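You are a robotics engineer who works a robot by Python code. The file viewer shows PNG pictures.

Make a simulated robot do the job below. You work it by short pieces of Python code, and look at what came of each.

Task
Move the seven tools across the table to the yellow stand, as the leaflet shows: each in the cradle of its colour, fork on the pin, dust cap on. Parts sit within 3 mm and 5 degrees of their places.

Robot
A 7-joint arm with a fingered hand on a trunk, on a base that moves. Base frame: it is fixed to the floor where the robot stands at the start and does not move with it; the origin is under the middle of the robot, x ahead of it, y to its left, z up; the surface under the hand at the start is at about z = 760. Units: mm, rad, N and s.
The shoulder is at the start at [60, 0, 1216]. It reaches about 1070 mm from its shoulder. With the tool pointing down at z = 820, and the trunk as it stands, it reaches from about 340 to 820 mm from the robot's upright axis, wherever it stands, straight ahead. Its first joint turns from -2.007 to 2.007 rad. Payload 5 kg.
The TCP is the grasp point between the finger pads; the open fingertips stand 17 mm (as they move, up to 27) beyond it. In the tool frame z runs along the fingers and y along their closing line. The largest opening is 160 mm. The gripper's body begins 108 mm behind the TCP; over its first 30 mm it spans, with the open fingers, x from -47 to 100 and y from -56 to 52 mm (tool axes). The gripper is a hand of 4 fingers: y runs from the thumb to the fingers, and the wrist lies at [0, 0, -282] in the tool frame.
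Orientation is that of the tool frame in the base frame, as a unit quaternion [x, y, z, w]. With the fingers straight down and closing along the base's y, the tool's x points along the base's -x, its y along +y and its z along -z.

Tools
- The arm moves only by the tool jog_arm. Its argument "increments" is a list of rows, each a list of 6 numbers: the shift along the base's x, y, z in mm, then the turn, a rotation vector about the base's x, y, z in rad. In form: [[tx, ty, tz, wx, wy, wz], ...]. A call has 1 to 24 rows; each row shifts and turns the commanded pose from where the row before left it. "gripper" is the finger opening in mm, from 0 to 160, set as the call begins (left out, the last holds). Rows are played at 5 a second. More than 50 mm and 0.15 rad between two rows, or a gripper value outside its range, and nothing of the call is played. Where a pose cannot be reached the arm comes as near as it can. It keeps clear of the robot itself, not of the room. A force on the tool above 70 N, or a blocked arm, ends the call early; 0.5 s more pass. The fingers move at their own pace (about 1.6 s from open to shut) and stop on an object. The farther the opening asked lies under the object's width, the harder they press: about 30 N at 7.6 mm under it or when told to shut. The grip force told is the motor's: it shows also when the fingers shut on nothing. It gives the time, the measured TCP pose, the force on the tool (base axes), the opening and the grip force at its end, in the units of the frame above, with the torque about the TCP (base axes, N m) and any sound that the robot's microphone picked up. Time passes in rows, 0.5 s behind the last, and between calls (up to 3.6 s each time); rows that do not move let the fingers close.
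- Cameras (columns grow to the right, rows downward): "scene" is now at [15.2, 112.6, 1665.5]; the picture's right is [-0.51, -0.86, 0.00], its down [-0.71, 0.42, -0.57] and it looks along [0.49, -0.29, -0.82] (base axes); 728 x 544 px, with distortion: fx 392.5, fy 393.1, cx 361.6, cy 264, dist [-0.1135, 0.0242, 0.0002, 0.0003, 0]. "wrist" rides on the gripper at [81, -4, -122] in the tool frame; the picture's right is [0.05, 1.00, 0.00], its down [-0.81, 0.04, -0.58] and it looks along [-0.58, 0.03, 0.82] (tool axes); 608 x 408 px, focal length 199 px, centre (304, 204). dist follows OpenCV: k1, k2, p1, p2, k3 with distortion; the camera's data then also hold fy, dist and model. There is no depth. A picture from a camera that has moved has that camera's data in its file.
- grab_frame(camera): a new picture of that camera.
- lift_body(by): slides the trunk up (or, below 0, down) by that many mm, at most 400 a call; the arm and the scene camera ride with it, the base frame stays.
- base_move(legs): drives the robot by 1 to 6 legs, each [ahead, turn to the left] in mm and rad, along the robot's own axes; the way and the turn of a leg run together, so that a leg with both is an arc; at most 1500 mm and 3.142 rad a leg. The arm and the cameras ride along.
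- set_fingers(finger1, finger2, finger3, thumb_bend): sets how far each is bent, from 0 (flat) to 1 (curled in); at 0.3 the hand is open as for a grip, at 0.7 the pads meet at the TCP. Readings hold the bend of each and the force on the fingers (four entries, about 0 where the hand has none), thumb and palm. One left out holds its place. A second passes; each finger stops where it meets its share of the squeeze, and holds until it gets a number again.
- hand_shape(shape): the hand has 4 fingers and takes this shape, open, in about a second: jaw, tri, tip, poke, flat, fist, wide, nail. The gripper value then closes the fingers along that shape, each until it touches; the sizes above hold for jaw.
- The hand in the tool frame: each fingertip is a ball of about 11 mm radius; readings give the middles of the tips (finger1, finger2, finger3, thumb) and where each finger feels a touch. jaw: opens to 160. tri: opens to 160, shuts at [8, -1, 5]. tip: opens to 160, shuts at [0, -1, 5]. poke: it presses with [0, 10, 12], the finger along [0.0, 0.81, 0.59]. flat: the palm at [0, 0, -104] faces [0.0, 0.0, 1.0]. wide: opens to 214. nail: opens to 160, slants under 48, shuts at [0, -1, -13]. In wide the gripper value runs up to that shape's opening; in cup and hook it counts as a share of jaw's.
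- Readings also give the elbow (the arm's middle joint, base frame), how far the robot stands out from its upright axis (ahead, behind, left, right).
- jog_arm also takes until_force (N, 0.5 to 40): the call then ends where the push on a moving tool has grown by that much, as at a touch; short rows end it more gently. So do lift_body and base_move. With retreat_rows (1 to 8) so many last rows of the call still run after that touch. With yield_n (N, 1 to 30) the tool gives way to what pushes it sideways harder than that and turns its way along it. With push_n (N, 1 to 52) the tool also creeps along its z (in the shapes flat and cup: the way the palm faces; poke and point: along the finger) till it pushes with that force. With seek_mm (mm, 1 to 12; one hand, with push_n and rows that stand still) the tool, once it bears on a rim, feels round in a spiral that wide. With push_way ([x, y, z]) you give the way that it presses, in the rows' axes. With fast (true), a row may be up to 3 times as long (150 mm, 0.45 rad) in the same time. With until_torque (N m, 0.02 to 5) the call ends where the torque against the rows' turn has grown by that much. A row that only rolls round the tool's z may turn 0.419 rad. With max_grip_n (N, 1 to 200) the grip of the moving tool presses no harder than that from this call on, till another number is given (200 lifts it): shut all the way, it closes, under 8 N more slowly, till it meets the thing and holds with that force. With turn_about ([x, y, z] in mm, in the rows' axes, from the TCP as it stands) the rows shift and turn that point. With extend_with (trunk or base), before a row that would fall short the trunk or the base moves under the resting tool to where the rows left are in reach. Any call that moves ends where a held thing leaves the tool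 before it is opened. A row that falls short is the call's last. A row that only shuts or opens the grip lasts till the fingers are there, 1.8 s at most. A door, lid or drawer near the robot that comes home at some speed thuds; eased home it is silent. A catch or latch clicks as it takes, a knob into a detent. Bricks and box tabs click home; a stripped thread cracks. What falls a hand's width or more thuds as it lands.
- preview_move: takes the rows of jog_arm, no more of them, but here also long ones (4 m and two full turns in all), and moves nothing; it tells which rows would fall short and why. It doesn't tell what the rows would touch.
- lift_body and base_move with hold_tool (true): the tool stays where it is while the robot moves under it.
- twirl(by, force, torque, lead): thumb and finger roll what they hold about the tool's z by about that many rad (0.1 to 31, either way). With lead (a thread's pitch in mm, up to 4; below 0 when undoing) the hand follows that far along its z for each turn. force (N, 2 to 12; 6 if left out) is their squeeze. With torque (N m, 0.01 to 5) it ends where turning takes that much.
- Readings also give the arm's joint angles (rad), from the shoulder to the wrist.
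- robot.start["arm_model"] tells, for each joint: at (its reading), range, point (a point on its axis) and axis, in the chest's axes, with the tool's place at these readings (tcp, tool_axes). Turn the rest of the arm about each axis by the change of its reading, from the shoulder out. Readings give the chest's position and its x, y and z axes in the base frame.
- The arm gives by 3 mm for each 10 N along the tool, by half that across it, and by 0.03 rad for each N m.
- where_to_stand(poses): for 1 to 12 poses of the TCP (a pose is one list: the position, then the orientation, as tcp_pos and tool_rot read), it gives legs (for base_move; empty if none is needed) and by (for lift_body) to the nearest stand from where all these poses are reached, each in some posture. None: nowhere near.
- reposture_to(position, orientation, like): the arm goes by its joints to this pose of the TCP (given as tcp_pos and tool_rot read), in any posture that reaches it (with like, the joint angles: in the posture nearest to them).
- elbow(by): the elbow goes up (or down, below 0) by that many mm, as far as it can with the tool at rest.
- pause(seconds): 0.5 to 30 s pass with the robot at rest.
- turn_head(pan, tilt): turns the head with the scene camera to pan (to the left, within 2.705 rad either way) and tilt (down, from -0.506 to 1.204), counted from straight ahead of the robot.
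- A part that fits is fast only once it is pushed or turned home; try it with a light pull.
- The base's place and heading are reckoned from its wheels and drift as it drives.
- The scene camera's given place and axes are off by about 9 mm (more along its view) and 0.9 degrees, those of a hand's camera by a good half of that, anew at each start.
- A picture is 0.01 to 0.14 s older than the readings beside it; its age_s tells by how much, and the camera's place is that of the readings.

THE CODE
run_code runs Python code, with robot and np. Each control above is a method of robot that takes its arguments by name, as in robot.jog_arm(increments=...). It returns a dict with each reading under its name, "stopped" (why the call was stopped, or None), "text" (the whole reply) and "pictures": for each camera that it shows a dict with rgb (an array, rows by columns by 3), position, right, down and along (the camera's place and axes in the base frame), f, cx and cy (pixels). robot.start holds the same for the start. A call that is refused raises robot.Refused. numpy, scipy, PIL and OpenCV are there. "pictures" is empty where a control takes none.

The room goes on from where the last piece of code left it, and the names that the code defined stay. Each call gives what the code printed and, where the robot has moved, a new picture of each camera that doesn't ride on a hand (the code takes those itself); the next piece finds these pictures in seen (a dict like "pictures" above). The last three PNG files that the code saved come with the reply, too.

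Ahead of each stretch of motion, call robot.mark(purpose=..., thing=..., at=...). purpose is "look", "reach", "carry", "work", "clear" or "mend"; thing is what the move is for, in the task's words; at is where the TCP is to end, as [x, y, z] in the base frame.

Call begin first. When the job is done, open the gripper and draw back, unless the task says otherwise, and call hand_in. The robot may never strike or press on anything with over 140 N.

Request:
begin()

```text
The code runs in /workdir/runs/start0.
t: 0.0
tcp_pos: [489.0, -292.4, 1114.6]
tool_rot: [-0.001, 1.0, 0.0, 0.0]
force: [-0.3, -0.4, 0.0]
ft_torque: [0.01, -0.01, 0.01]
finger_gap: 160.1
grip_force: 0.1
shape: jaw
bend: [0.3, 0.3, 0.3, 0.3]
finger forces: [0.0, 0.0, 0.0, 0.0, 0.1, 0.0]
fingertips: [[29.9, 90.0, 6.5], [0.2, 89.5, 7.0], [-30.0, 89.9, 6.7], [-0.4, -91.9, 4.3]]
joint angles: [0.609, 0.333, 0.01, 1.791, -0.33, 1.196, -2.496]
elbow: [196.3, -91.8, 1569.0]
trunk travel left (down, up): [-825.0, 165.0]
robot x, y, heading: [0.8, -0.4, 0.005]
stands out: [555.0, 302.0, 345.0, 401.0]
chest position: [1.0, -0.1, 1216.3]
chest axes: [[1.0, 0.0, 0.0], [0.0, 1.0, 0.0], [0.0, 0.0, 1.0]]
head pan, tilt: [-0.529, 0.97]
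at 0 s; pictures: scene
```

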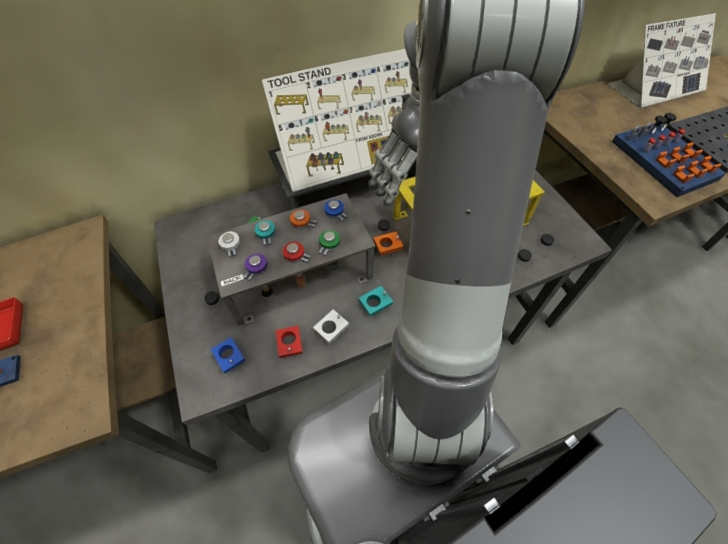

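```python
from PIL import Image
import cv2, json
s=robot.start
for k,v in s.items():
    if k not in('pictures',): print(k, v)
p=s['pictures']['scene']
print({k:v for k,v in p.items() if k!='rgb'})
w=robot.grab_frame(camera='wrist')
print(w.keys())
pw=w['pictures']['wrist']
print({k:v for k,v in pw.items() if k!='rgb'})
Image.fromarray(pw['rgb']).resize((1216,816),Image.LANCZOS).save('w.png')
Image.fromarray(p['rgb']).crop((150,30,620,420)).resize((1410,1170),Image.LANCZOS).save('s.png')
```

```text
stopped None
text t: 0.0
tcp_pos: [489.0, -292.4, 1114.6]
tool_rot: [-0.001, 1.0, 0.0, 0.0]
force: [-0.3, -0.4, 0.0]
ft_torque: [0.01, -0.01, 0.01]
finger_gap: 160.1
grip_force: 0.1
shape: jaw
bend: [0.3, 0.3, 0.3, 0.3]
finger forces: [0.0, 0.0, 0.0, 0.0, 0.1, 0.0]
fingertips: [[29.9, 90.0, 6.5], [0.2, 89.5, 7.0], [-30.0, 89.9, 6.7], [-0.4, -91.9, 4.3]]
joint angles: [0.609, 0.333, 0.01, 1.791, -0.33, 1.196, -2.496]
elbow: [196.3, -91.8, 1569.0]
trunk travel left (down, up): [-825.0, 165.0]
robot x, y, heading: [0.8, -0.4, 0.005]
stands out: [555.0, 302.0, 345.0, 401.0]
chest position: [1.0, -0.1, 1216.3]
chest axes: [[1.0, 0.0, 0.0], [0.0, 1.0, 0.0], [0.0, 0.0, 1.0]]
head pan, tilt: [-0.529, 0.97]
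t 0.0
tcp_pos [489.0, -292.4, 1114.6]
tool_rot [-0.001, 1.0, 0.0, 0.0]
force [-0.3, -0.4, 0.0]
ft_torque [0.01, -0.01, 0.01]
finger_gap 160.1
grip_force 0.1
shape jaw
bend [0.3, 0.3, 0.3, 0.3]
finger forces [0.0, 0.0, 0.0, 0.0, 0.1, 0.0]
fingertips [[29.9, 90.0, 6.5], [0.2, 89.5, 7.0], [-30.0, 89.9, 6.7], [-0.4, -91.9, 4.3]]
joint angles [0.609, 0.333, 0.01, 1.791, -0.33, 1.196, -2.496]
elbow [196.3, -91.8, 1569.0]
trunk travel left (down, up) [-825.0, 165.0]
robot x, y, heading [0.8, -0.4, 0.005]
stands out [555.0, 302.0, 345.0, 401.0]
chest position [1.0, -0.1, 1216.3]
chest axes [[1.0, 0.0, 0.0], [0.0, 1.0, 0.0], [0.0, 0.0, 1.0]]
head pan, tilt [-0.529, 0.97]
arm_model {'at': [0.6086, 0.33353, 0.00995, 1.79018, -0.33057, 1.19485, -2.49669], 'range': [[-1.95477, 1.95477], [-0.31416, 2.70526], [-2.56563, 2.56563], [0.03491, 2.56563], [-2.86234, 2.86234], [-2.86234, 2.86234], [-3.00197, 3.00197]], 'point': [[60.0, 0.0, -99.9], [59.9, 0.0, 0.1], [91.1, -21.7, 109.7], [194.7, -93.4, 352.7], [300.4, -165.4, 320.3], [488.5, -293.4, 179.9], [488.5, -293.3, 109.9]], 'axis': [[0.0, 0.0, -1.0], [0.5717, 0.8204, 0.0], [0.2686, -0.1872, 0.9449], [0.5641, 0.8257, 0.0032], [0.7037, -0.4786, -0.5251], [0.6925, 0.5208, -0.4992], [0.0009, 0.0006, -1.0]], 'slides': [False, False, False, False, False, False, False], 'tcp': [488.7, -293.2, -101.8], 'tool_axes': [[-1.0, 0.0001, -0.0009], [0.0001, 1.0, 0.0006], [0.0009, 0.0006, -1.0]]}
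{'position': array([  15.2,  112.6, 1665.5]), 'right': array([-0.5052, -0.863 ,  0.    ]), 'down': array([-0.7119,  0.4168, -0.5652]), 'along': array([ 0.4878, -0.2856, -0.8249]), 'f': 392.5, 'cx': 361.6, 'cy': 264.0, 'fy': 393.1, 'dist': array([-0.1135,  0.0242,  0.0002,  0.0003,  0.    ]), 'model': 'radial', 'age_s': 0.035}
dict_keys(['stopped', 'text', 'taken', 'pictures'])
{'position': array([ 407.8, -296. , 1236.9]), 'right': array([-5.100e-02,  9.987e-01,  3.000e-04]), 'down': array([0.8148, 0.0414, 0.5782]), 'along': array([ 0.5775,  0.0297, -0.8159]), 'f': 199.1, 'cx': 304.0, 'cy': 204.0, 'age_s': 0.03}
at 0 s; pictures: w.png, s.png
```

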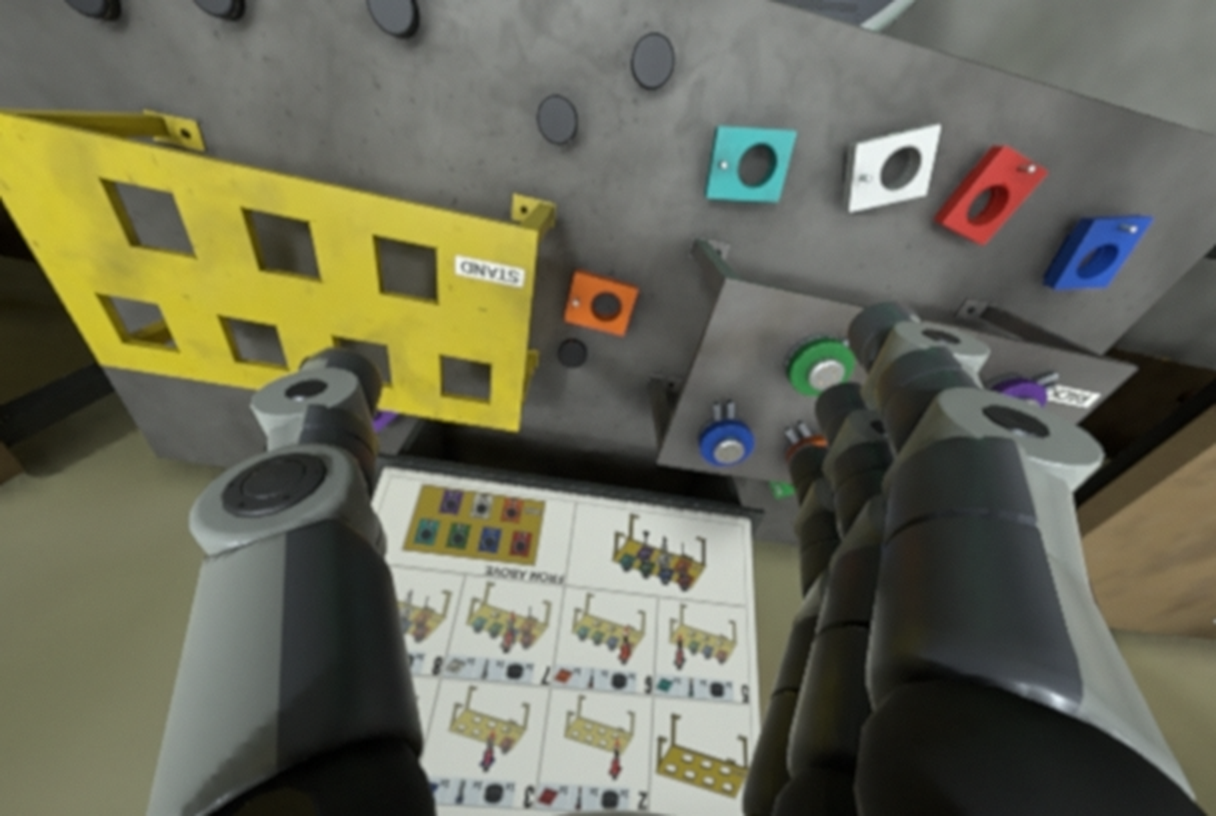

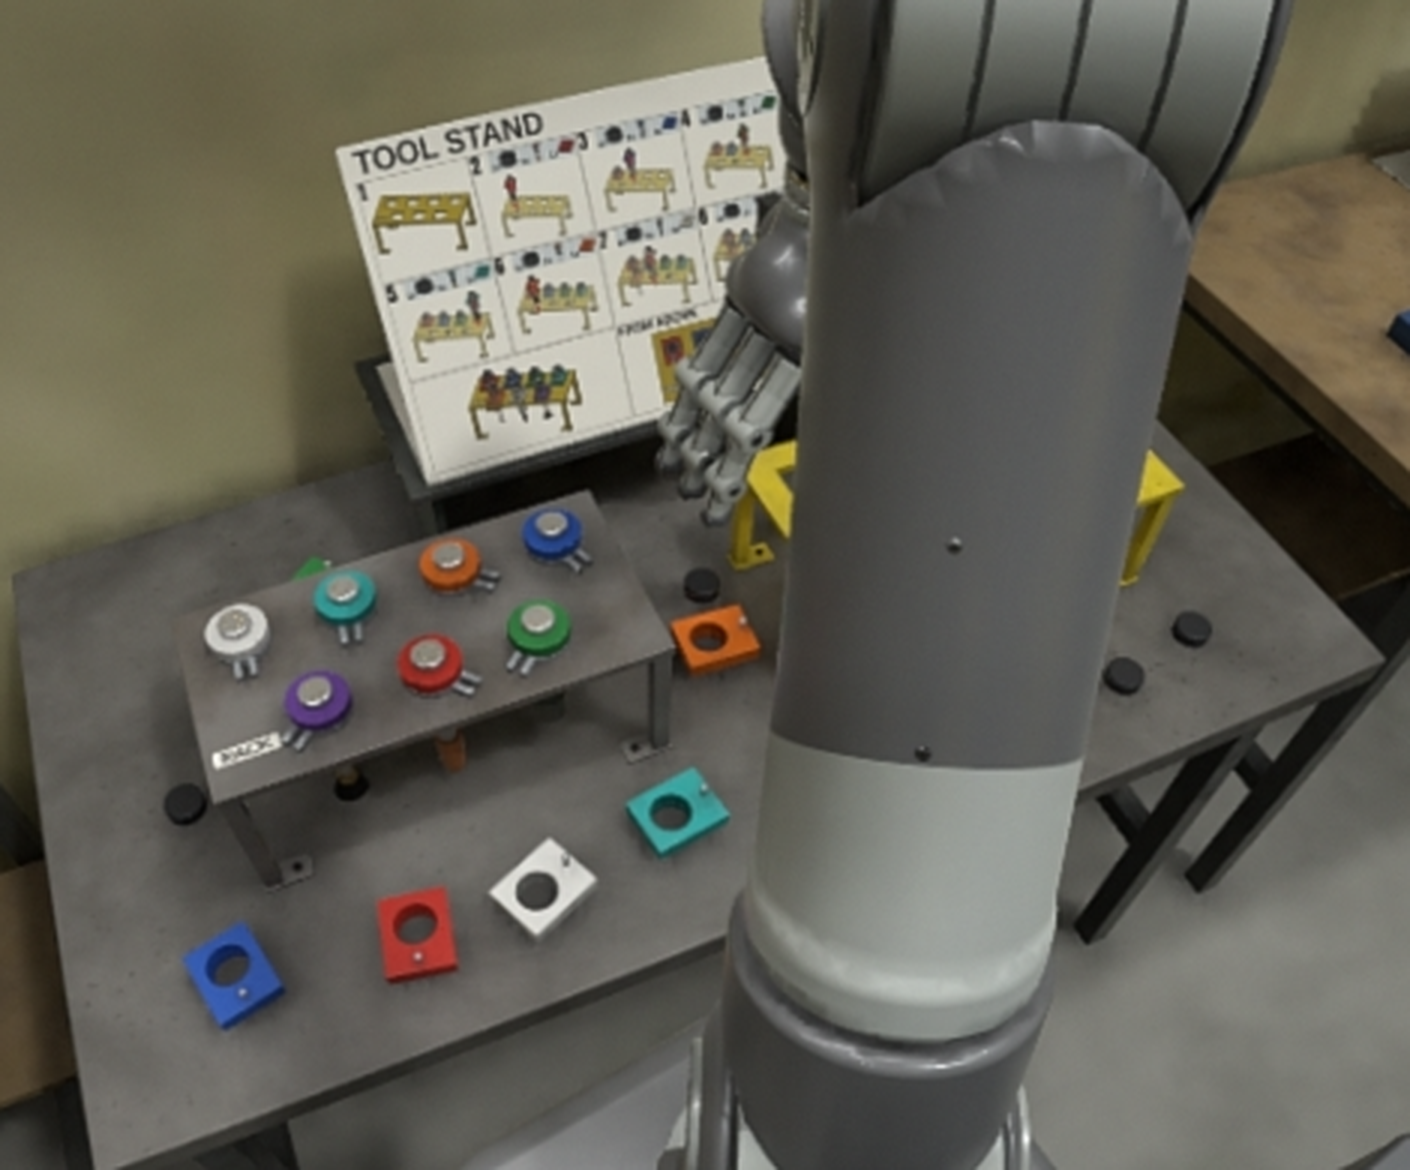

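```python
def grab(cam,n=1):
    ims=[];
    for i in range(n):
        p=robot.grab_frame(camera=cam)['pictures'][cam]
        ims.append(p['rgb'].astype(np.float32))
    p=dict(p); p['rgb']=np.clip(np.mean(ims,0)+0.5,0,255).astype(np.uint8); p['cam']=cam
    return p
def crop(p,box,sc,name,rot=0):
    im=Image.fromarray(p['rgb'] if isinstance(p,dict) else p).crop(box)
    im=im.resize((int(im.width*sc),int(im.height*sc)),Image.BICUBIC)
    if rot: im=im.rotate(rot,expand=True)
    im.save(name)
W0=grab('wrist',6); S0=grab('scene',6)
crop(W0,(180,225,390,408),6,'a.png',180)
crop(S0,(255,45,425,200),7,'b.png')
```

```text
at 0 s; pictures: a.png, b.png
```

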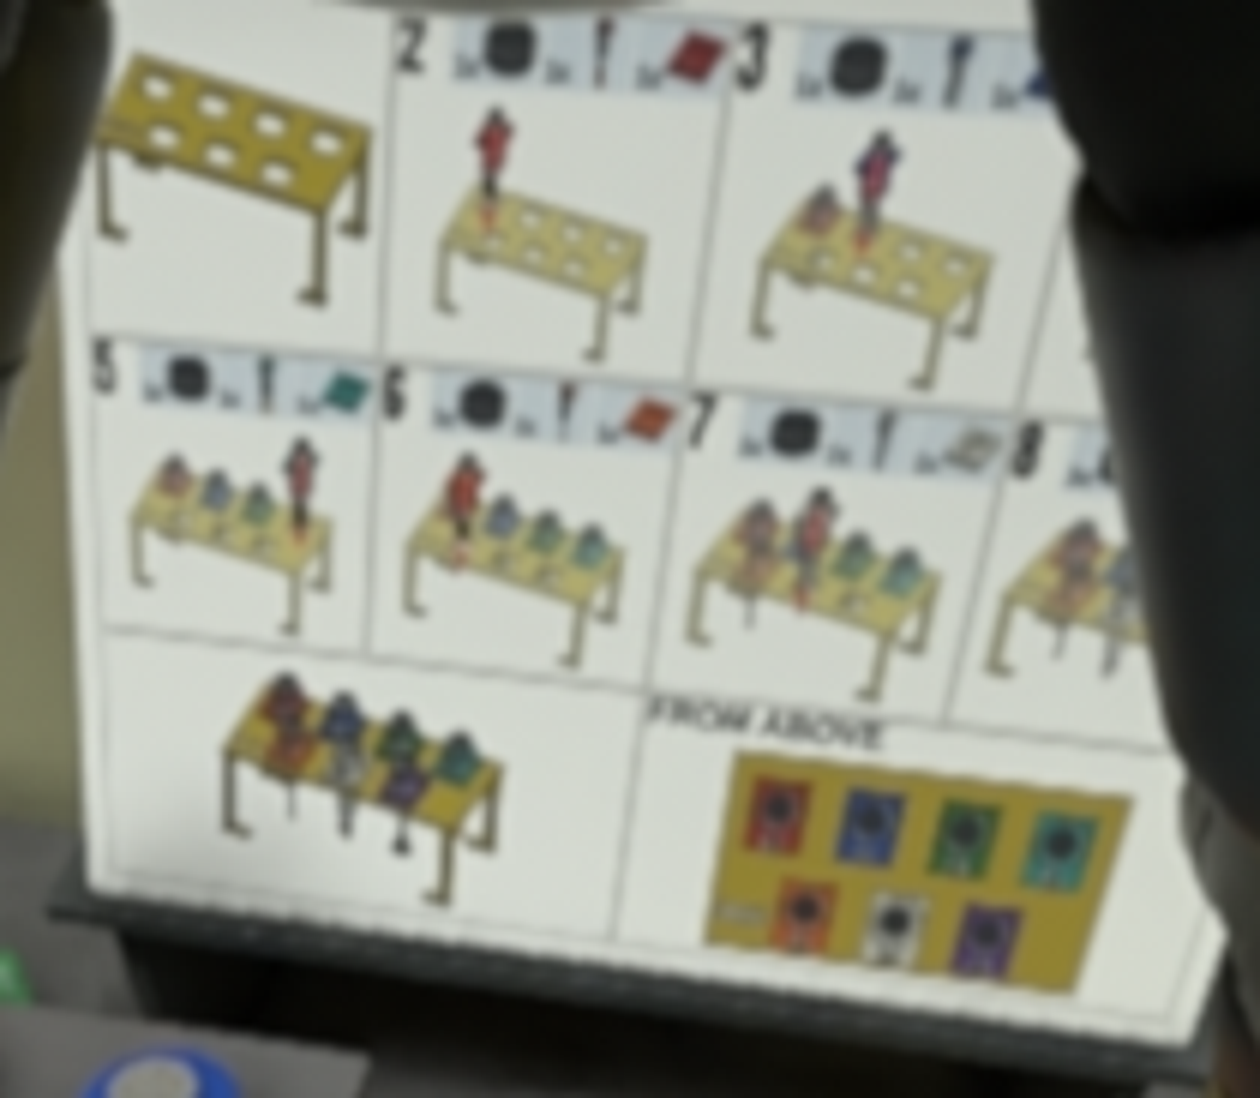

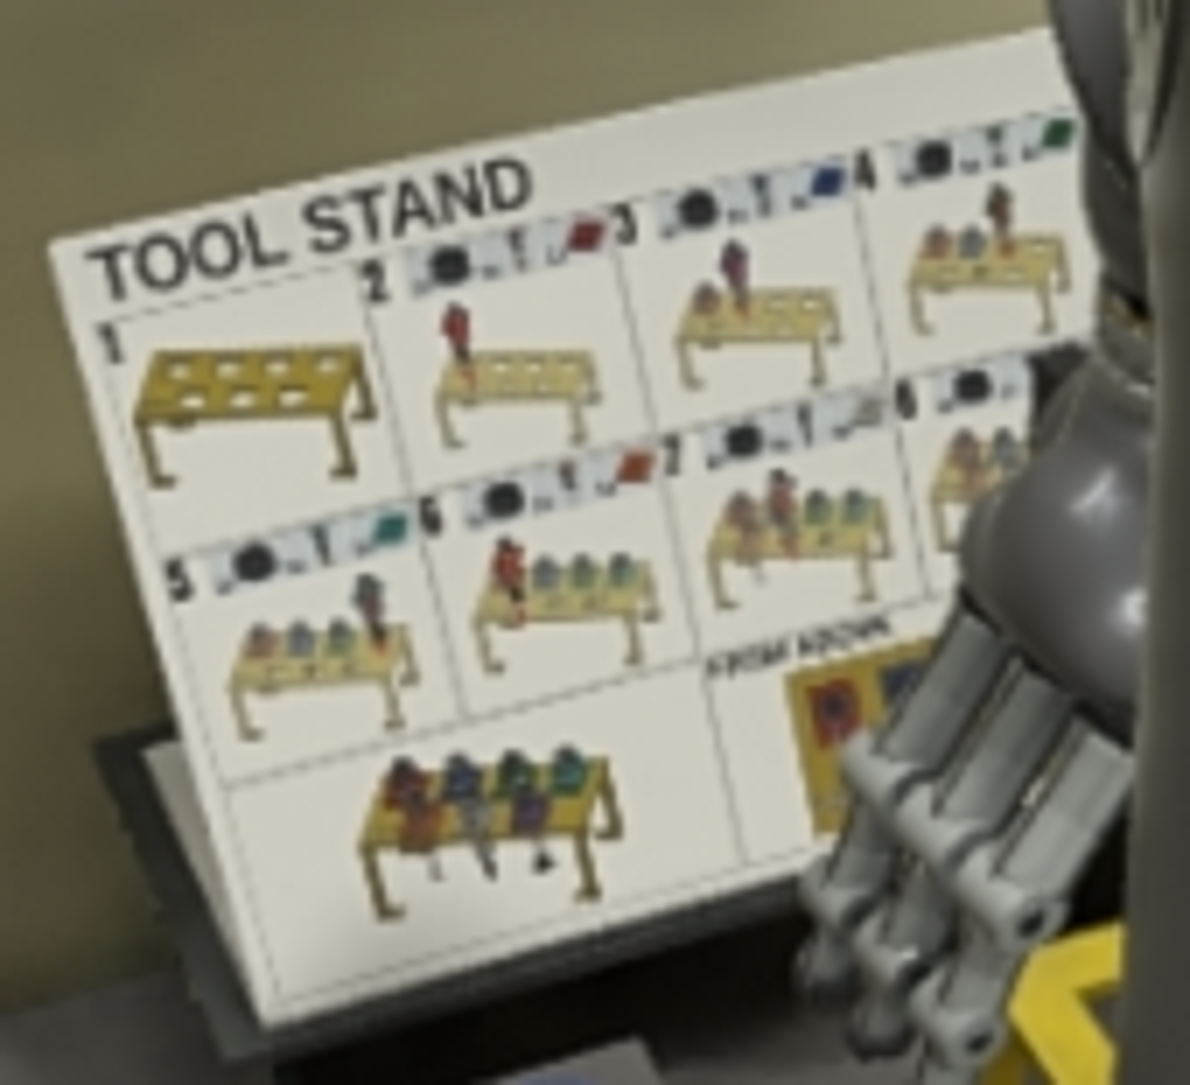

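```python
from scipy.spatial.transform import Rotation as Rot
from scipy.optimize import least_squares
np.set_printoptions(precision=2,suppress=True,linewidth=160)
def camR(p): 
    M=np.array([p['right'],p['down'],p['along']]).T
    u,_,vt=np.linalg.svd(M); return u@vt
def Kd(p):
    K=np.array([[p['f'],0,p['cx']],[0,p.get('fy',p['f']),p['cy']],[0,0,1.]])
    return K,np.array(p.get('dist',np.zeros(5)),float)
def ray(p,uv):
    K,d=Kd(p)
    n=cv2.undistortPointsIter(np.array(uv,float).reshape(-1,1,2),K,d,None,None,(3,50,1e-9)).reshape(-1,2)
    v=np.c_[n,np.ones(len(n))]@camR(p).T
    return v/np.linalg.norm(v,axis=1)[:,None]
def onz(p,uv,z):
    v=ray(p,uv); o=np.array(p['position'])
    r=o+v*((z-o[2])/v[:,2])[:,None]
    return r[0] if np.ndim(uv)==1 else r
def proj(p,X):
    K,d=Kd(p); X=np.array(X,float); one=X.ndim==1
    c=(X.reshape(-1,3)-p['position'])@camR(p)
    uv=cv2.projectPoints(c,np.zeros(3),np.zeros(3),K,d)[0].reshape(-1,2)
    return uv[0] if one else uv
def tri(obs):
    A=np.zeros((3,3));b=np.zeros(3)
    for p,uv in obs:
        v=ray(p,uv)[0];M=np.eye(3)-np.outer(v,v);A+=M;b+=M@p['position']
    X=np.linalg.solve(A,b)
    return X,[np.round(proj(p,X)-uv,1) for p,uv in obs]
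def ortho(p,z,x0,x1,y0,y1,sc=2):
    # picture: up=+x, left=+y
    xs=np.arange(x1,x0,-1/sc);ys=np.arange(y1,y0,-1/sc)
    Y,X=np.meshgrid(ys,xs)
    P=np.stack([X,Y,np.full_like(X,z)],-1).reshape(-1,3)
    c=(P-p['position'])@camR(p)
    K,d=Kd(p)
    xn=c[:,0]/c[:,2];yn=c[:,1]/c[:,2];r2=xn**2+yn**2
    k=1+d[0]*r2+d[1]*r2**2+d[4]*r2**3
    u=K[0,0]*(xn*k+2*d[2]*xn*yn+d[3]*(r2+2*xn*xn))+K[0,2]
    v=K[1,1]*(yn*k+d[2]*(r2+2*yn*yn)+2*d[3]*xn*yn)+K[1,2]
    u[c[:,2]<1]=-100
    return cv2.remap(p['rgb'],u.reshape(X.shape).astype(np.float32),v.reshape(X.shape).astype(np.float32),cv2.INTER_CUBIC)
def grid(im,x0,x1,y0,y1,sc,step=50):
    im=im.copy()
    for x in np.arange(np.ceil(x0/step)*step,x1,step):
        r=int((x1-x)*sc); cv2.line(im,(0,r),(12,r),(255,255,0),1); cv2.putText(im,str(int(x)),(14,r+4),0,0.4,(255,255,0),1)
        for y in np.arange(np.ceil(y0/step)*step,y1,step):
            c=int((y1-y)*sc); cv2.drawMarker(im,(c,r),(255,255,0),cv2.MARKER_CROSS,5,1)
    for y in np.arange(np.ceil(y0/step)*step,y1,step):
        c=int((y1-y)*sc); cv2.putText(im,str(int(y)),(c-14,14),0,0.4,(255,255,0),1)
    return im
def oview(p,z,x0,x1,y0,y1,sc,name,step=50):
    im=grid(ortho(p,z,x0,x1,y0,y1,sc),x0,x1,y0,y1,sc,step); Image.fromarray(im).save(name); return im
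oview(S0,760,150,1000,-850,450,1.1,'a.png',100)
oview(W0,760,150,1000,-850,450,1.1,'b.png',100)
def sS(u,v): return np.array([150+(u+.5)/3-.5,30+(v+.5)/3-.5])
def sW(u,v): return np.array([(u+.5)/2-.5,(v+.5)/2-.5])
for n,a,b in [('blue stud',(551,524),(731,451)),('green stud',(538,619),(826,375)),('rack corner FR',(672,648),(725,278)),('rack BR',(588,491),(657,463)),('cap',(701,582),(572,353)),('or hole',(708,636),(606,304)),('teal hole',(670,813),(757,164)),('white',(536,890),(900,168)),('red',(414,925),(989,203)),('blue',(229,965),(1101,258)),('rackfoot',(634,748),(718,247)),('standfoot',(758,552),(528,373)),('standBL',(762,451),(519,430)),('cap1',(1124,674),(216,0)),('rack FL',(213,800),(1137,366))]:
    print(n,*tri([(S0,sS(*a)),(W0,sW(*b))]))
```

```text
blue stud [ 642.74 -168.29  948.28] [array([-1.6, -3.8]), array([ 0.1, -5.4])]
green stud [ 557.61 -110.15  948.38] [array([-2.2, -3.4]), array([-0.6, -5.8])]
rack corner FR [ 498.2  -199.04  911.72] [array([-1.7, -1.5]), array([-1. , -3.3])]
rack BR [ 689.81 -228.71  916.42] [array([-1.4, -3.9]), array([ 0.4, -5.2])]
cap [ 654.92 -334.12  753.5 ] [array([-1.2, -1.2]), array([-0.6, -1.9])]
or hole [ 576.62 -291.92  777.37] [array([-1.2, -0.9]), array([-0.7, -1.7])]
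teal hole [ 425.46 -155.7   790.69] [array([-1.9, -1. ]), array([-1.1, -2.9])]
white [419.32 -22.86 796.61] [array([-2.6, -1.9]), array([-0.9, -4.3])]
red [442.09  76.19 798.65] [array([-2.9, -2.6]), array([-0.7, -4.9])]
blue [483.81 218.18 803.6 ] [array([-3.1, -3.6]), array([-0.4, -5.5])]
rackfoot [ 507.9  -170.12  769.06] [array([-1.2, -0.9]), array([-0.6, -1.8])]
standfoot [ 655.93 -391.09  782.51] [array([-4.1, -4.9]), array([-1.7, -7.4])]
standBL [ 620.97 -363.93  955.6 ] [array([-1.8, -3.7]), array([ 0. , -6.1])]
cap1 [ 339.21 -624.55  766.59] [array([ 1.1, -0.7]), array([2.9, 0.9])]
rack FL [545.28 168.4  928.6 ] [array([-2.5, -3.9]), array([-0.5, -5.9])]
at 0 s; pictures: a.png, b.png
```

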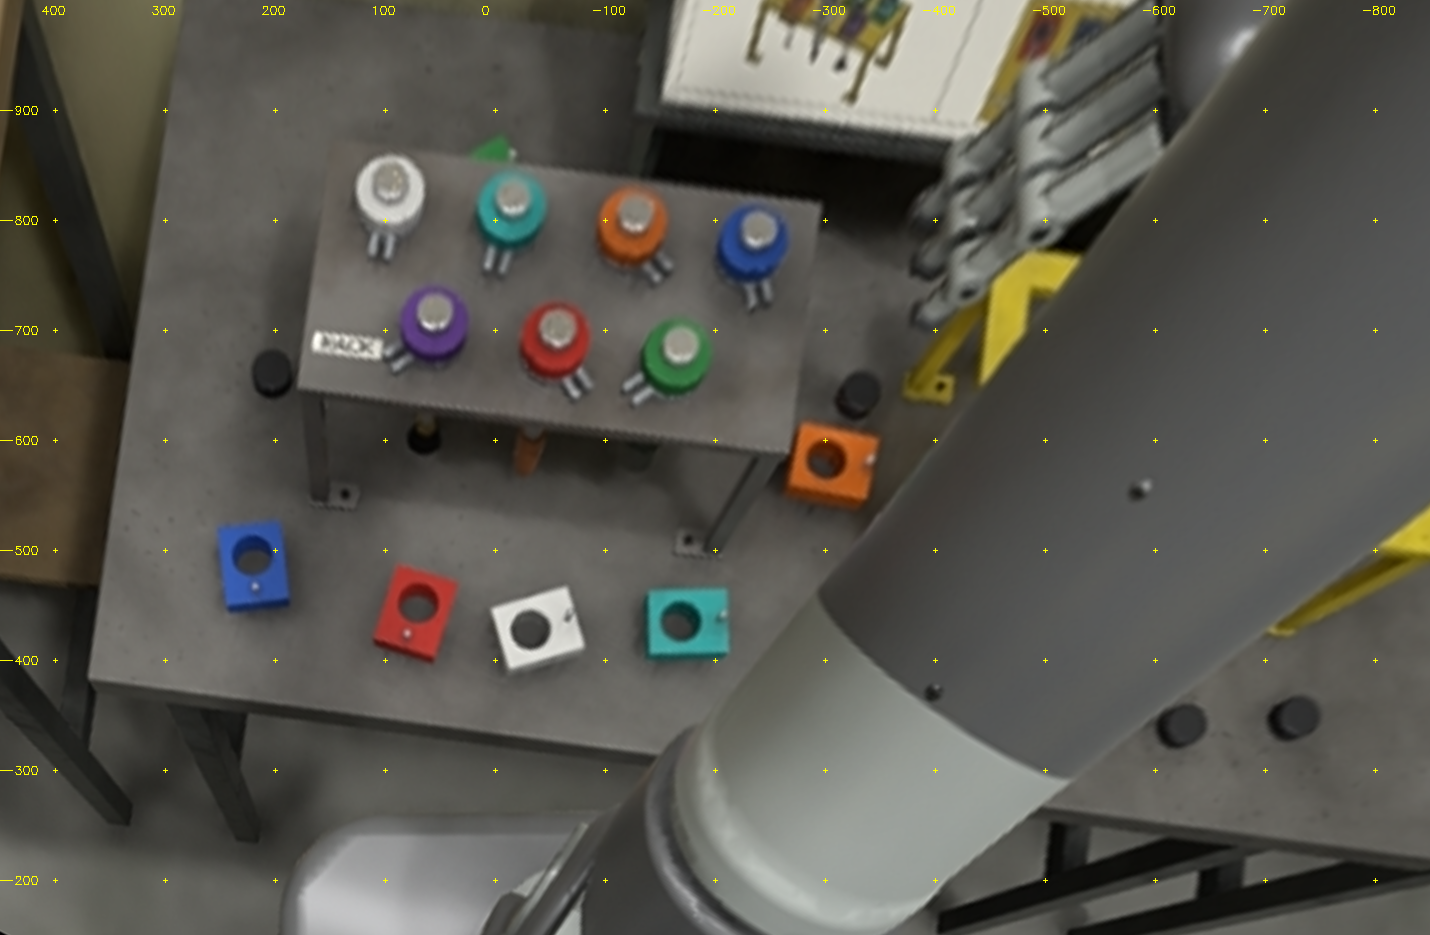

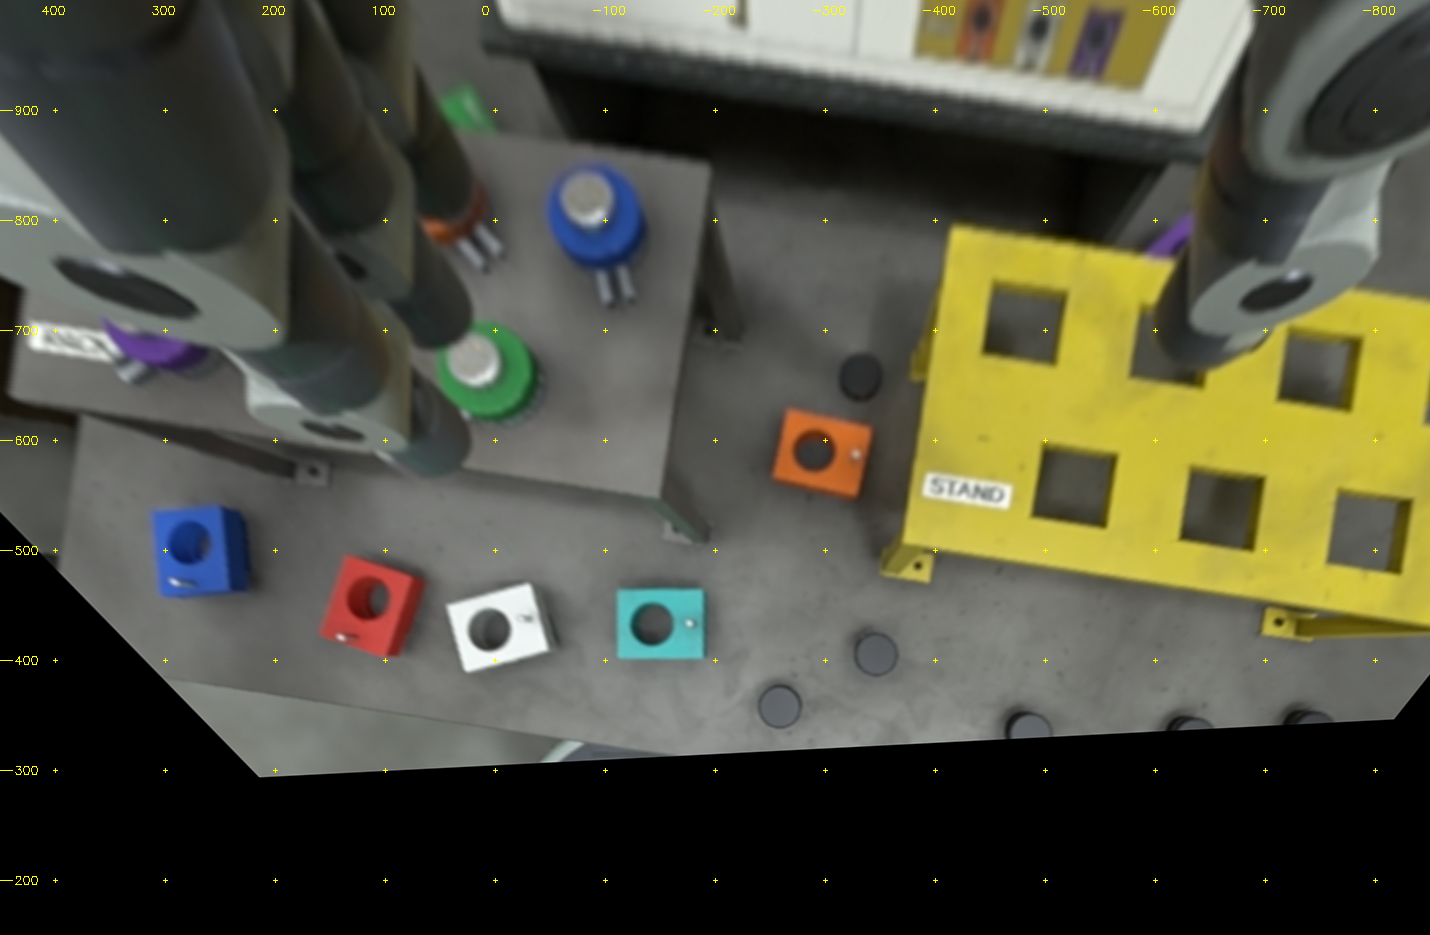

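```python
oview(S0,0,-600,1400,-1800,900,0.5,'a.png',200)
def Rtool(yaw):  # yaw about base z from the start orientation
    return Rot.from_rotvec([0,0,yaw])*Rot.from_quat([0,1,0,0])
def pose(x,y,z,yaw): return [float(x),float(y),float(z)]+[float(a) for a in Rtool(yaw).as_quat()]
P=[pose(485,218,780,0),pose(650,200,775,0),pose(830,0,780,1.0),pose(760,-620,780,-1.0),pose(340,-725,775,0),pose(360,-258,775,0),pose(570,-680,1120,0),pose(690,90,1120,0)]
r=robot.where_to_stand(poses=P);print(r['text'])
for q in P:
    print(q[:3],robot.where_to_stand(poses=[q])['text'])
```

```text
legs: [[0.0, -0.244], [309.2, 0.0], [0.0, -0.017]]
by: 100.0
[485.0, 218.0, 780.0] legs: []
by: 0.0
[650.0, 200.0, 775.0] legs: []
by: -100.0
[830.0, 0.0, 780.0] legs: [[150.0, 0.0]]
by: -100.0
[760.0, -620.0, 780.0] legs: [[0.0, -0.785], [318.2, 0.0], [0.0, 0.785]]
by: -100.0
[340.0, -725.0, 775.0] legs: [[0.0, -1.107], [167.7, 0.0], [0.0, 1.107]]
by: 0.0
[360.0, -258.0, 775.0] legs: []
by: 0.0
[570.0, -680.0, 1120.0] legs: [[0.0, -0.983], [270.4, 0.0], [0.0, 0.983]]
by: 0.0
[690.0, 90.0, 1120.0] legs: [[75.0, 0.0]]
by: 0.0
at 0 s; pictures: scene, a.png
```

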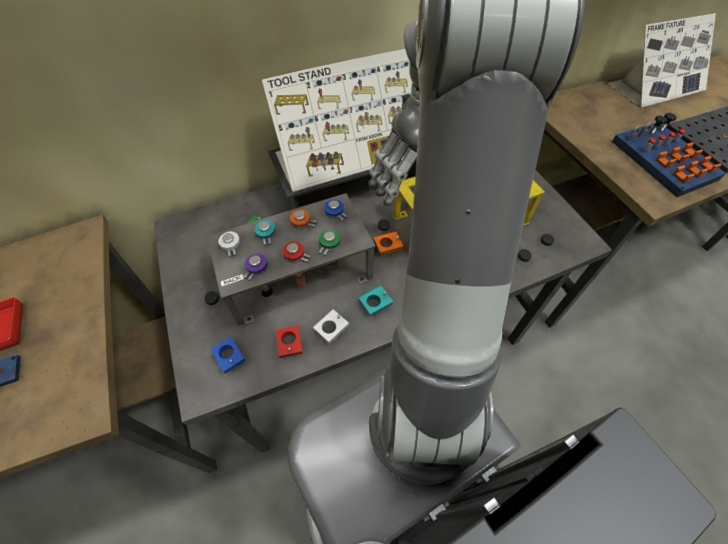

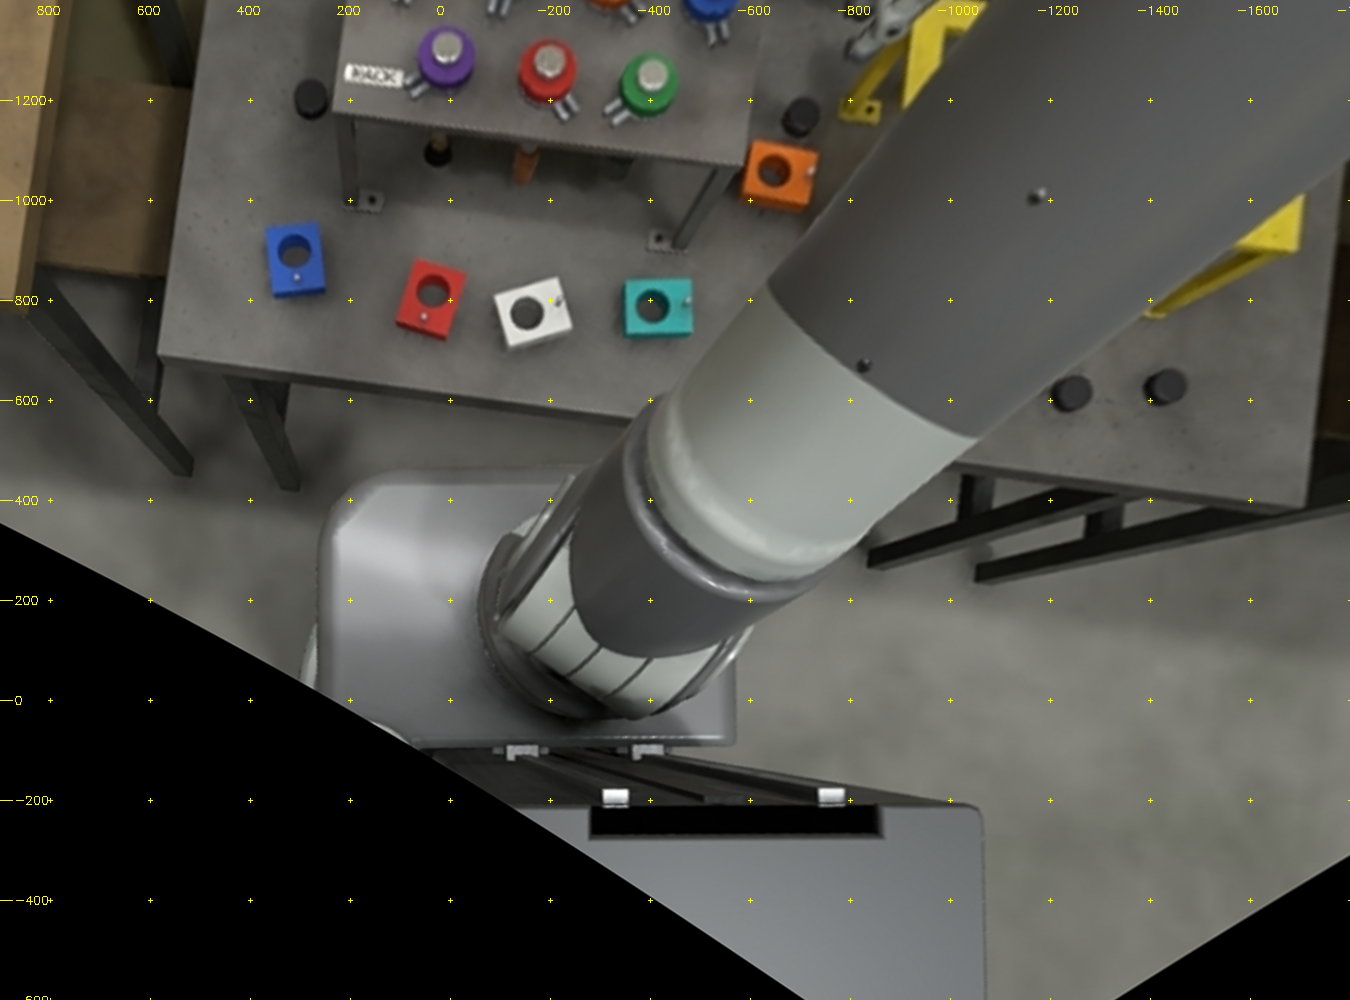

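```python
cur=dict(robot.start)
def rel_preview(base,x,y,z,yaw):
    bx,by,h=base
    c,s_=np.cos(-h),np.sin(-h)
    X=np.array([c*(x-bx)-s_*(y-by),s_*(x-bx)+c*(y-by),z])
    p0=np.array(cur['tcp_pos']); R0=Rot.from_quat(cur['tool_rot'])
    w=(Rtool(yaw-h)*R0.inv()).as_rotvec()
    rows=[[X[0]-p0[0],X[1]-p0[1],0,*w],[0,0,X[2]-p0[2],0,0,0]]
    r=robot.preview_move(increments=[[float(a) for a in r] for r in rows])
    print(np.round(X),yaw,'->',r['text'].replace('\n',' | '))
for base in [(50,-250,-0.14)]:
    for t in [(360,-258,775,-0.14),(360,-258,775,1.2),(360,-258,775,-1.4),(820,0,785,1.4),(820,0,785,-1.4),(750,-610,785,1.4),(750,-610,785,-1.4),(685,100,1140,-0.14),(568,-694,1140,-0.14),(340,-725,775,-0.14),(650,200,775,-1.4),(425,-160,785,1.57)]:
        rel_preview(base,*t)
```

```text
[308.  35. 775.] -0.14 -> would fall short: row 2 (row 2: joint 4 at its end (1 is at the shoulder); short by 322.0 mm and 0.0 rad; the last pose is in reach with the trunk moved by 50.0 mm; with extend_with the robot looks for a place from which the rows are in reach) | fingertips at the last pose, as now bent (base frame): [[278.0, 125.0, 768.0], [308.0, 124.0, 768.0], [338.0, 124.0, 768.0], [308.0, -58.0, 770.0]]
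[308.  35. 775.] 1.2 -> would fall short: row 2 (row 2: joint 4 at its end (1 is at the shoulder); short by 320.0 mm and 0.0 rad; the last pose is in reach with the trunk moved by 50.0 mm; with extend_with the robot looks for a place from which the rows are in reach) | fingertips at the last pose, as now bent (base frame): [[213.0, 26.0, 768.0], [220.0, 55.0, 768.0], [227.0, 84.0, 768.0], [397.0, 13.0, 770.0]]
[308.  35. 775.] -1.4 -> would fall short: row 2 (row 2: joint 4 at its end (1 is at the shoulder); short by 322.0 mm and 0.0 rad; the last pose is in reach with the trunk moved by 50.0 mm; with extend_with the robot looks for a place from which the rows are in reach) | fingertips at the last pose, as now bent (base frame): [[384.0, 90.0, 768.0], [394.0, 62.0, 768.0], [403.0, 33.0, 768.0], [220.0, 7.0, 770.0]]
[728. 355. 785.] 1.4 -> would fall short: row 1 (row 1: joint 7 at its end (1 is at the shoulder); short by 13.0 mm and 0.035 rad; another posture of the arm reaches the last pose; with extend_with the robot looks for a place from which the rows are in reach) | fingertips at the last pose, as now bent (base frame): [[636.0, 327.0, 778.0], [637.0, 357.0, 778.0], [638.0, 387.0, 778.0], [819.0, 351.0, 780.0]]
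[728. 355. 785.] -1.4 -> every row is in reach | fingertips at the last pose, as now bent (base frame): [[804.0, 410.0, 778.0], [813.0, 381.0, 778.0], [822.0, 353.0, 778.0], [640.0, 326.0, 780.0]]
[ 743. -259.  785.] 1.4 -> would fall short: row 1, 2 (row 1: joint 7 at its end (1 is at the shoulder); short by 94.0 mm and 0.559 rad; another posture of the arm reaches the last pose; with extend_with the robot looks for a place from which the rows are in reach) | fingertips at the last pose, as now bent (base frame): [[652.0, -287.0, 778.0], [653.0, -257.0, 778.0], [654.0, -227.0, 778.0], [835.0, -263.0, 780.0]]
[ 743. -259.  785.] -1.4 -> every row is in reach | fingertips at the last pose, as now bent (base frame): [[820.0, -204.0, 778.0], [829.0, -232.0, 778.0], [838.0, -261.0, 778.0], [656.0, -288.0, 780.0]]
[ 580.  435. 1140.] -0.14 -> every row is in reach | fingertips at the last pose, as now bent (base frame): [[550.0, 524.0, 1133.0], [580.0, 524.0, 1133.0], [610.0, 524.0, 1133.0], [579.0, 342.0, 1135.0]]
[ 575. -367. 1140.] -0.14 -> every row is in reach | fingertips at the last pose, as now bent (base frame): [[545.0, -278.0, 1133.0], [575.0, -278.0, 1133.0], [605.0, -278.0, 1133.0], [574.0, -460.0, 1135.0]]
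[ 353. -430.  775.] -0.14 -> every row is in reach | fingertips at the last pose, as now bent (base frame): [[323.0, -341.0, 768.0], [353.0, -341.0, 768.0], [383.0, -341.0, 768.0], [353.0, -523.0, 770.0]]
[531. 529. 775.] -1.4 -> every row is in reach | fingertips at the last pose, as now bent (base frame): [[608.0, 584.0, 768.0], [617.0, 556.0, 768.0], [626.0, 527.0, 768.0], [443.0, 501.0, 770.0]]
[359. 141. 785.] 1.57 -> every row is in reach | fingertips at the last pose, as now bent (base frame): [[273.0, 99.0, 778.0], [269.0, 128.0, 778.0], [265.0, 158.0, 778.0], [450.0, 153.0, 780.0]]
at 0 s; pictures: scene
```

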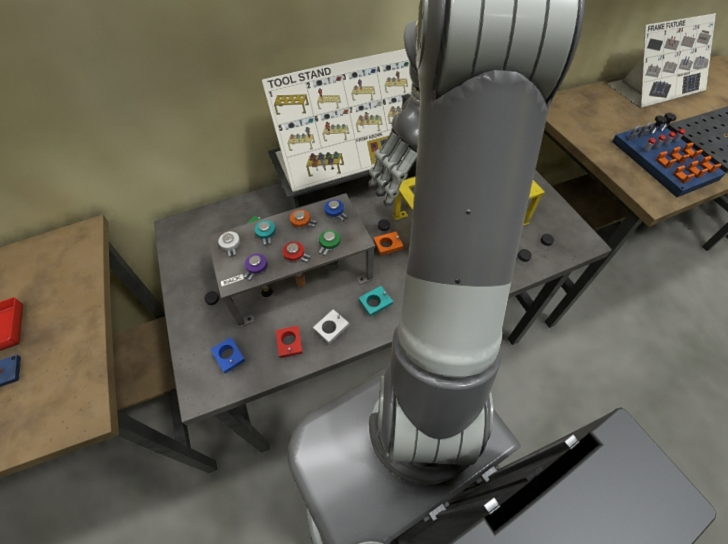

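```python
LOG=[]
def keep(r,show=True):
    global cur
    cur=dict(r); LOG.append({k:v for k,v in r.items() if k!='pictures'})
    if show:
        print('t',r.get('t'),'tcp',r.get('tcp_pos'),'yaw %.1f'%np.degrees(yaw_of(r)),'F',r.get('force'),'T',r.get('ft_torque'),'gap',r.get('finger_gap'),'grip',r.get('grip_force'),'stop',r.get('stopped'))
    return r
def yaw_of(r):
    M=Rot.from_quat(r['tool_rot']).as_matrix()
    return np.arctan2(-M[1,0],-M[0,0])
robot.mark(purpose='reach',thing='red cradle, from a stand that reaches rack and yellow stand',at=[493,-607,1115])
r=robot.base_move(legs=[[0,-1.37],[255,0],[0,1.23]]); keep(r); print(r['text'])
r=robot.turn_head(pan=-0.03,tilt=1.0); keep(r); print(r['text'])
```

```text
t 8.1 tcp [456.4, -630.0, 1114.1] yaw -11.1 F [1.1, 0.4, 0.2] T [0.01, -0.01, 0.03] gap 160.1 grip 0.1 stop None
t: 8.1
tcp_pos: [456.4, -630.0, 1114.1]
tool_rot: [0.097, 0.995, 0.001, 0.0]
force: [1.1, 0.4, 0.2]
ft_torque: [0.01, -0.01, 0.03]
finger_gap: 160.1
grip_force: 0.1
shape: jaw
bend: [0.3, 0.3, 0.3, 0.3]
finger forces: [0.1, 0.1, 0.0, 0.0, 0.0, 0.0]
fingertips: [[30.6, 89.4, 5.5], [-0.6, 89.7, 6.0], [-30.3, 89.8, 5.0], [-0.4, -91.9, 4.3]]
joint angles: [0.607, 0.333, 0.01, 1.791, -0.332, 1.194, -2.494]
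elbow: [209.2, -380.2, 1568.1]
trunk travel left (down, up): [-825.0, 165.0]
robot x, y, heading: [33.9, -246.9, -0.2]
stands out: [556.0, 302.0, 345.0, 401.0]
chest position: [35.4, -249.6, 1216.6]
chest axes: [[0.981, -0.194, -0.0001], [0.194, 0.981, -0.0003], [0.0002, 0.0002, 1.0]]
head pan, tilt: [-0.529, 0.97]
t 9.4 tcp [458.1, -632.3, 1114.2] yaw -11.1 F [0.9, -0.8, -0.3] T [-0.01, 0.02, 0.01] gap 160.1 grip 0.0 stop None
t: 9.4
tcp_pos: [458.1, -632.3, 1114.2]
tool_rot: [0.097, 0.995, 0.001, 0.0]
force: [0.9, -0.8, -0.3]
ft_torque: [-0.01, 0.02, 0.01]
finger_gap: 160.1
grip_force: 0.0
shape: jaw
bend: [0.3, 0.3, 0.3, 0.3]
finger forces: [0.0, 0.0, 0.0, 0.0, 0.0, 0.0]
fingertips: [[30.6, 89.4, 5.5], [-0.6, 89.7, 6.0], [-30.3, 89.8, 5.0], [-0.4, -91.9, 4.3]]
joint angles: [0.607, 0.335, 0.01, 1.789, -0.33, 1.194, -2.496]
elbow: [207.2, -379.2, 1566.7]
trunk travel left (down, up): [-825.0, 165.0]
robot x, y, heading: [34.0, -246.9, -0.2]
stands out: [556.0, 302.0, 345.0, 401.0]
chest position: [35.3, -249.9, 1216.6]
chest axes: [[0.9809, -0.1943, -0.0001], [0.1943, 0.9809, 0.0], [0.0, -0.0001, 1.0]]
head pan, tilt: [-0.028, 1.0]
at 9 s; pictures: scene
```

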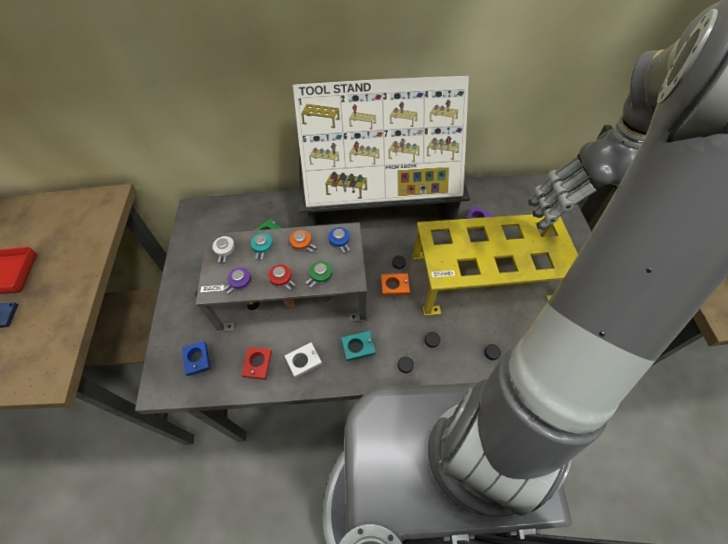

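```python
VIEWS={}
def snap(name,cam='wrist',n=4):
    p=grab(cam,n); p['name']=name
    p['tcp']=np.array(cur['tcp_pos']); p['quat']=np.array(cur['tool_rot']); p['q']=np.array(cur['joint angles']); p['tips']=np.array(cur['fingertips']); p['gap']=cur['finger_gap']
    VIEWS[name]=p; return p
S1=snap('S1','scene',8); W1=snap('W1','wrist',6)
for p in (S1,W1): print({k:v for k,v in p.items() if k!='rgb'})
crop(S1,(285,70,475,215),7,'a.png')
crop(W1,(0,0,608,408),2.2,'b.png')
crop(S1,(160,190,600,400),3.3,'c.png')
```

```text
{'position': array([  88.8, -102.8, 1662.9]), 'right': array([-0.22, -0.98,  0.  ]), 'down': array([-0.82,  0.19, -0.54]), 'along': array([ 0.53, -0.12, -0.84]), 'f': 392.5, 'cx': 361.6, 'cy': 264.0, 'fy': 393.1, 'dist': array([-0.11,  0.02,  0.  ,  0.  ,  0.  ]), 'model': 'radial', 'age_s': 0.029, 'cam': 'scene', 'name': 'S1', 'tcp': array([ 458.1, -632.3, 1114.2]), 'quat': array([0.1 , 0.99, 0.  , 0.  ]), 'q': array([ 0.61,  0.34,  0.01,  1.79, -0.33,  1.19, -2.5 ]), 'tips': array([[ 30.6,  89.4,   5.5],
       [ -0.6,  89.7,   6. ],
       [-30.3,  89.8,   5. ],
       [ -0.4, -91.9,   4.3]]), 'gap': 160.1}
{'position': array([ 377.3, -619. , 1236. ]), 'right': array([0.14, 0.99, 0.  ]), 'down': array([ 0.81, -0.12,  0.58]), 'along': array([ 0.57, -0.08, -0.82]), 'f': 199.1, 'cx': 304.0, 'cy': 204.0, 'age_s': 0.024, 'cam': 'wrist', 'name': 'W1', 'tcp': array([ 458.1, -632.3, 1114.2]), 'quat': array([0.1 , 0.99, 0.  , 0.  ]), 'q': array([ 0.61,  0.34,  0.01,  1.79, -0.33,  1.19, -2.5 ]), 'tips': array([[ 30.6,  89.4,   5.5],
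       [ -0.6,  89.7,   6. ],
       [-30.3,  89.8,   5. ],
       [ -0.4, -91.9,   4.3]]), 'gap': 160.1}
at 9 s; pictures: a.png, b.png, c.png
```

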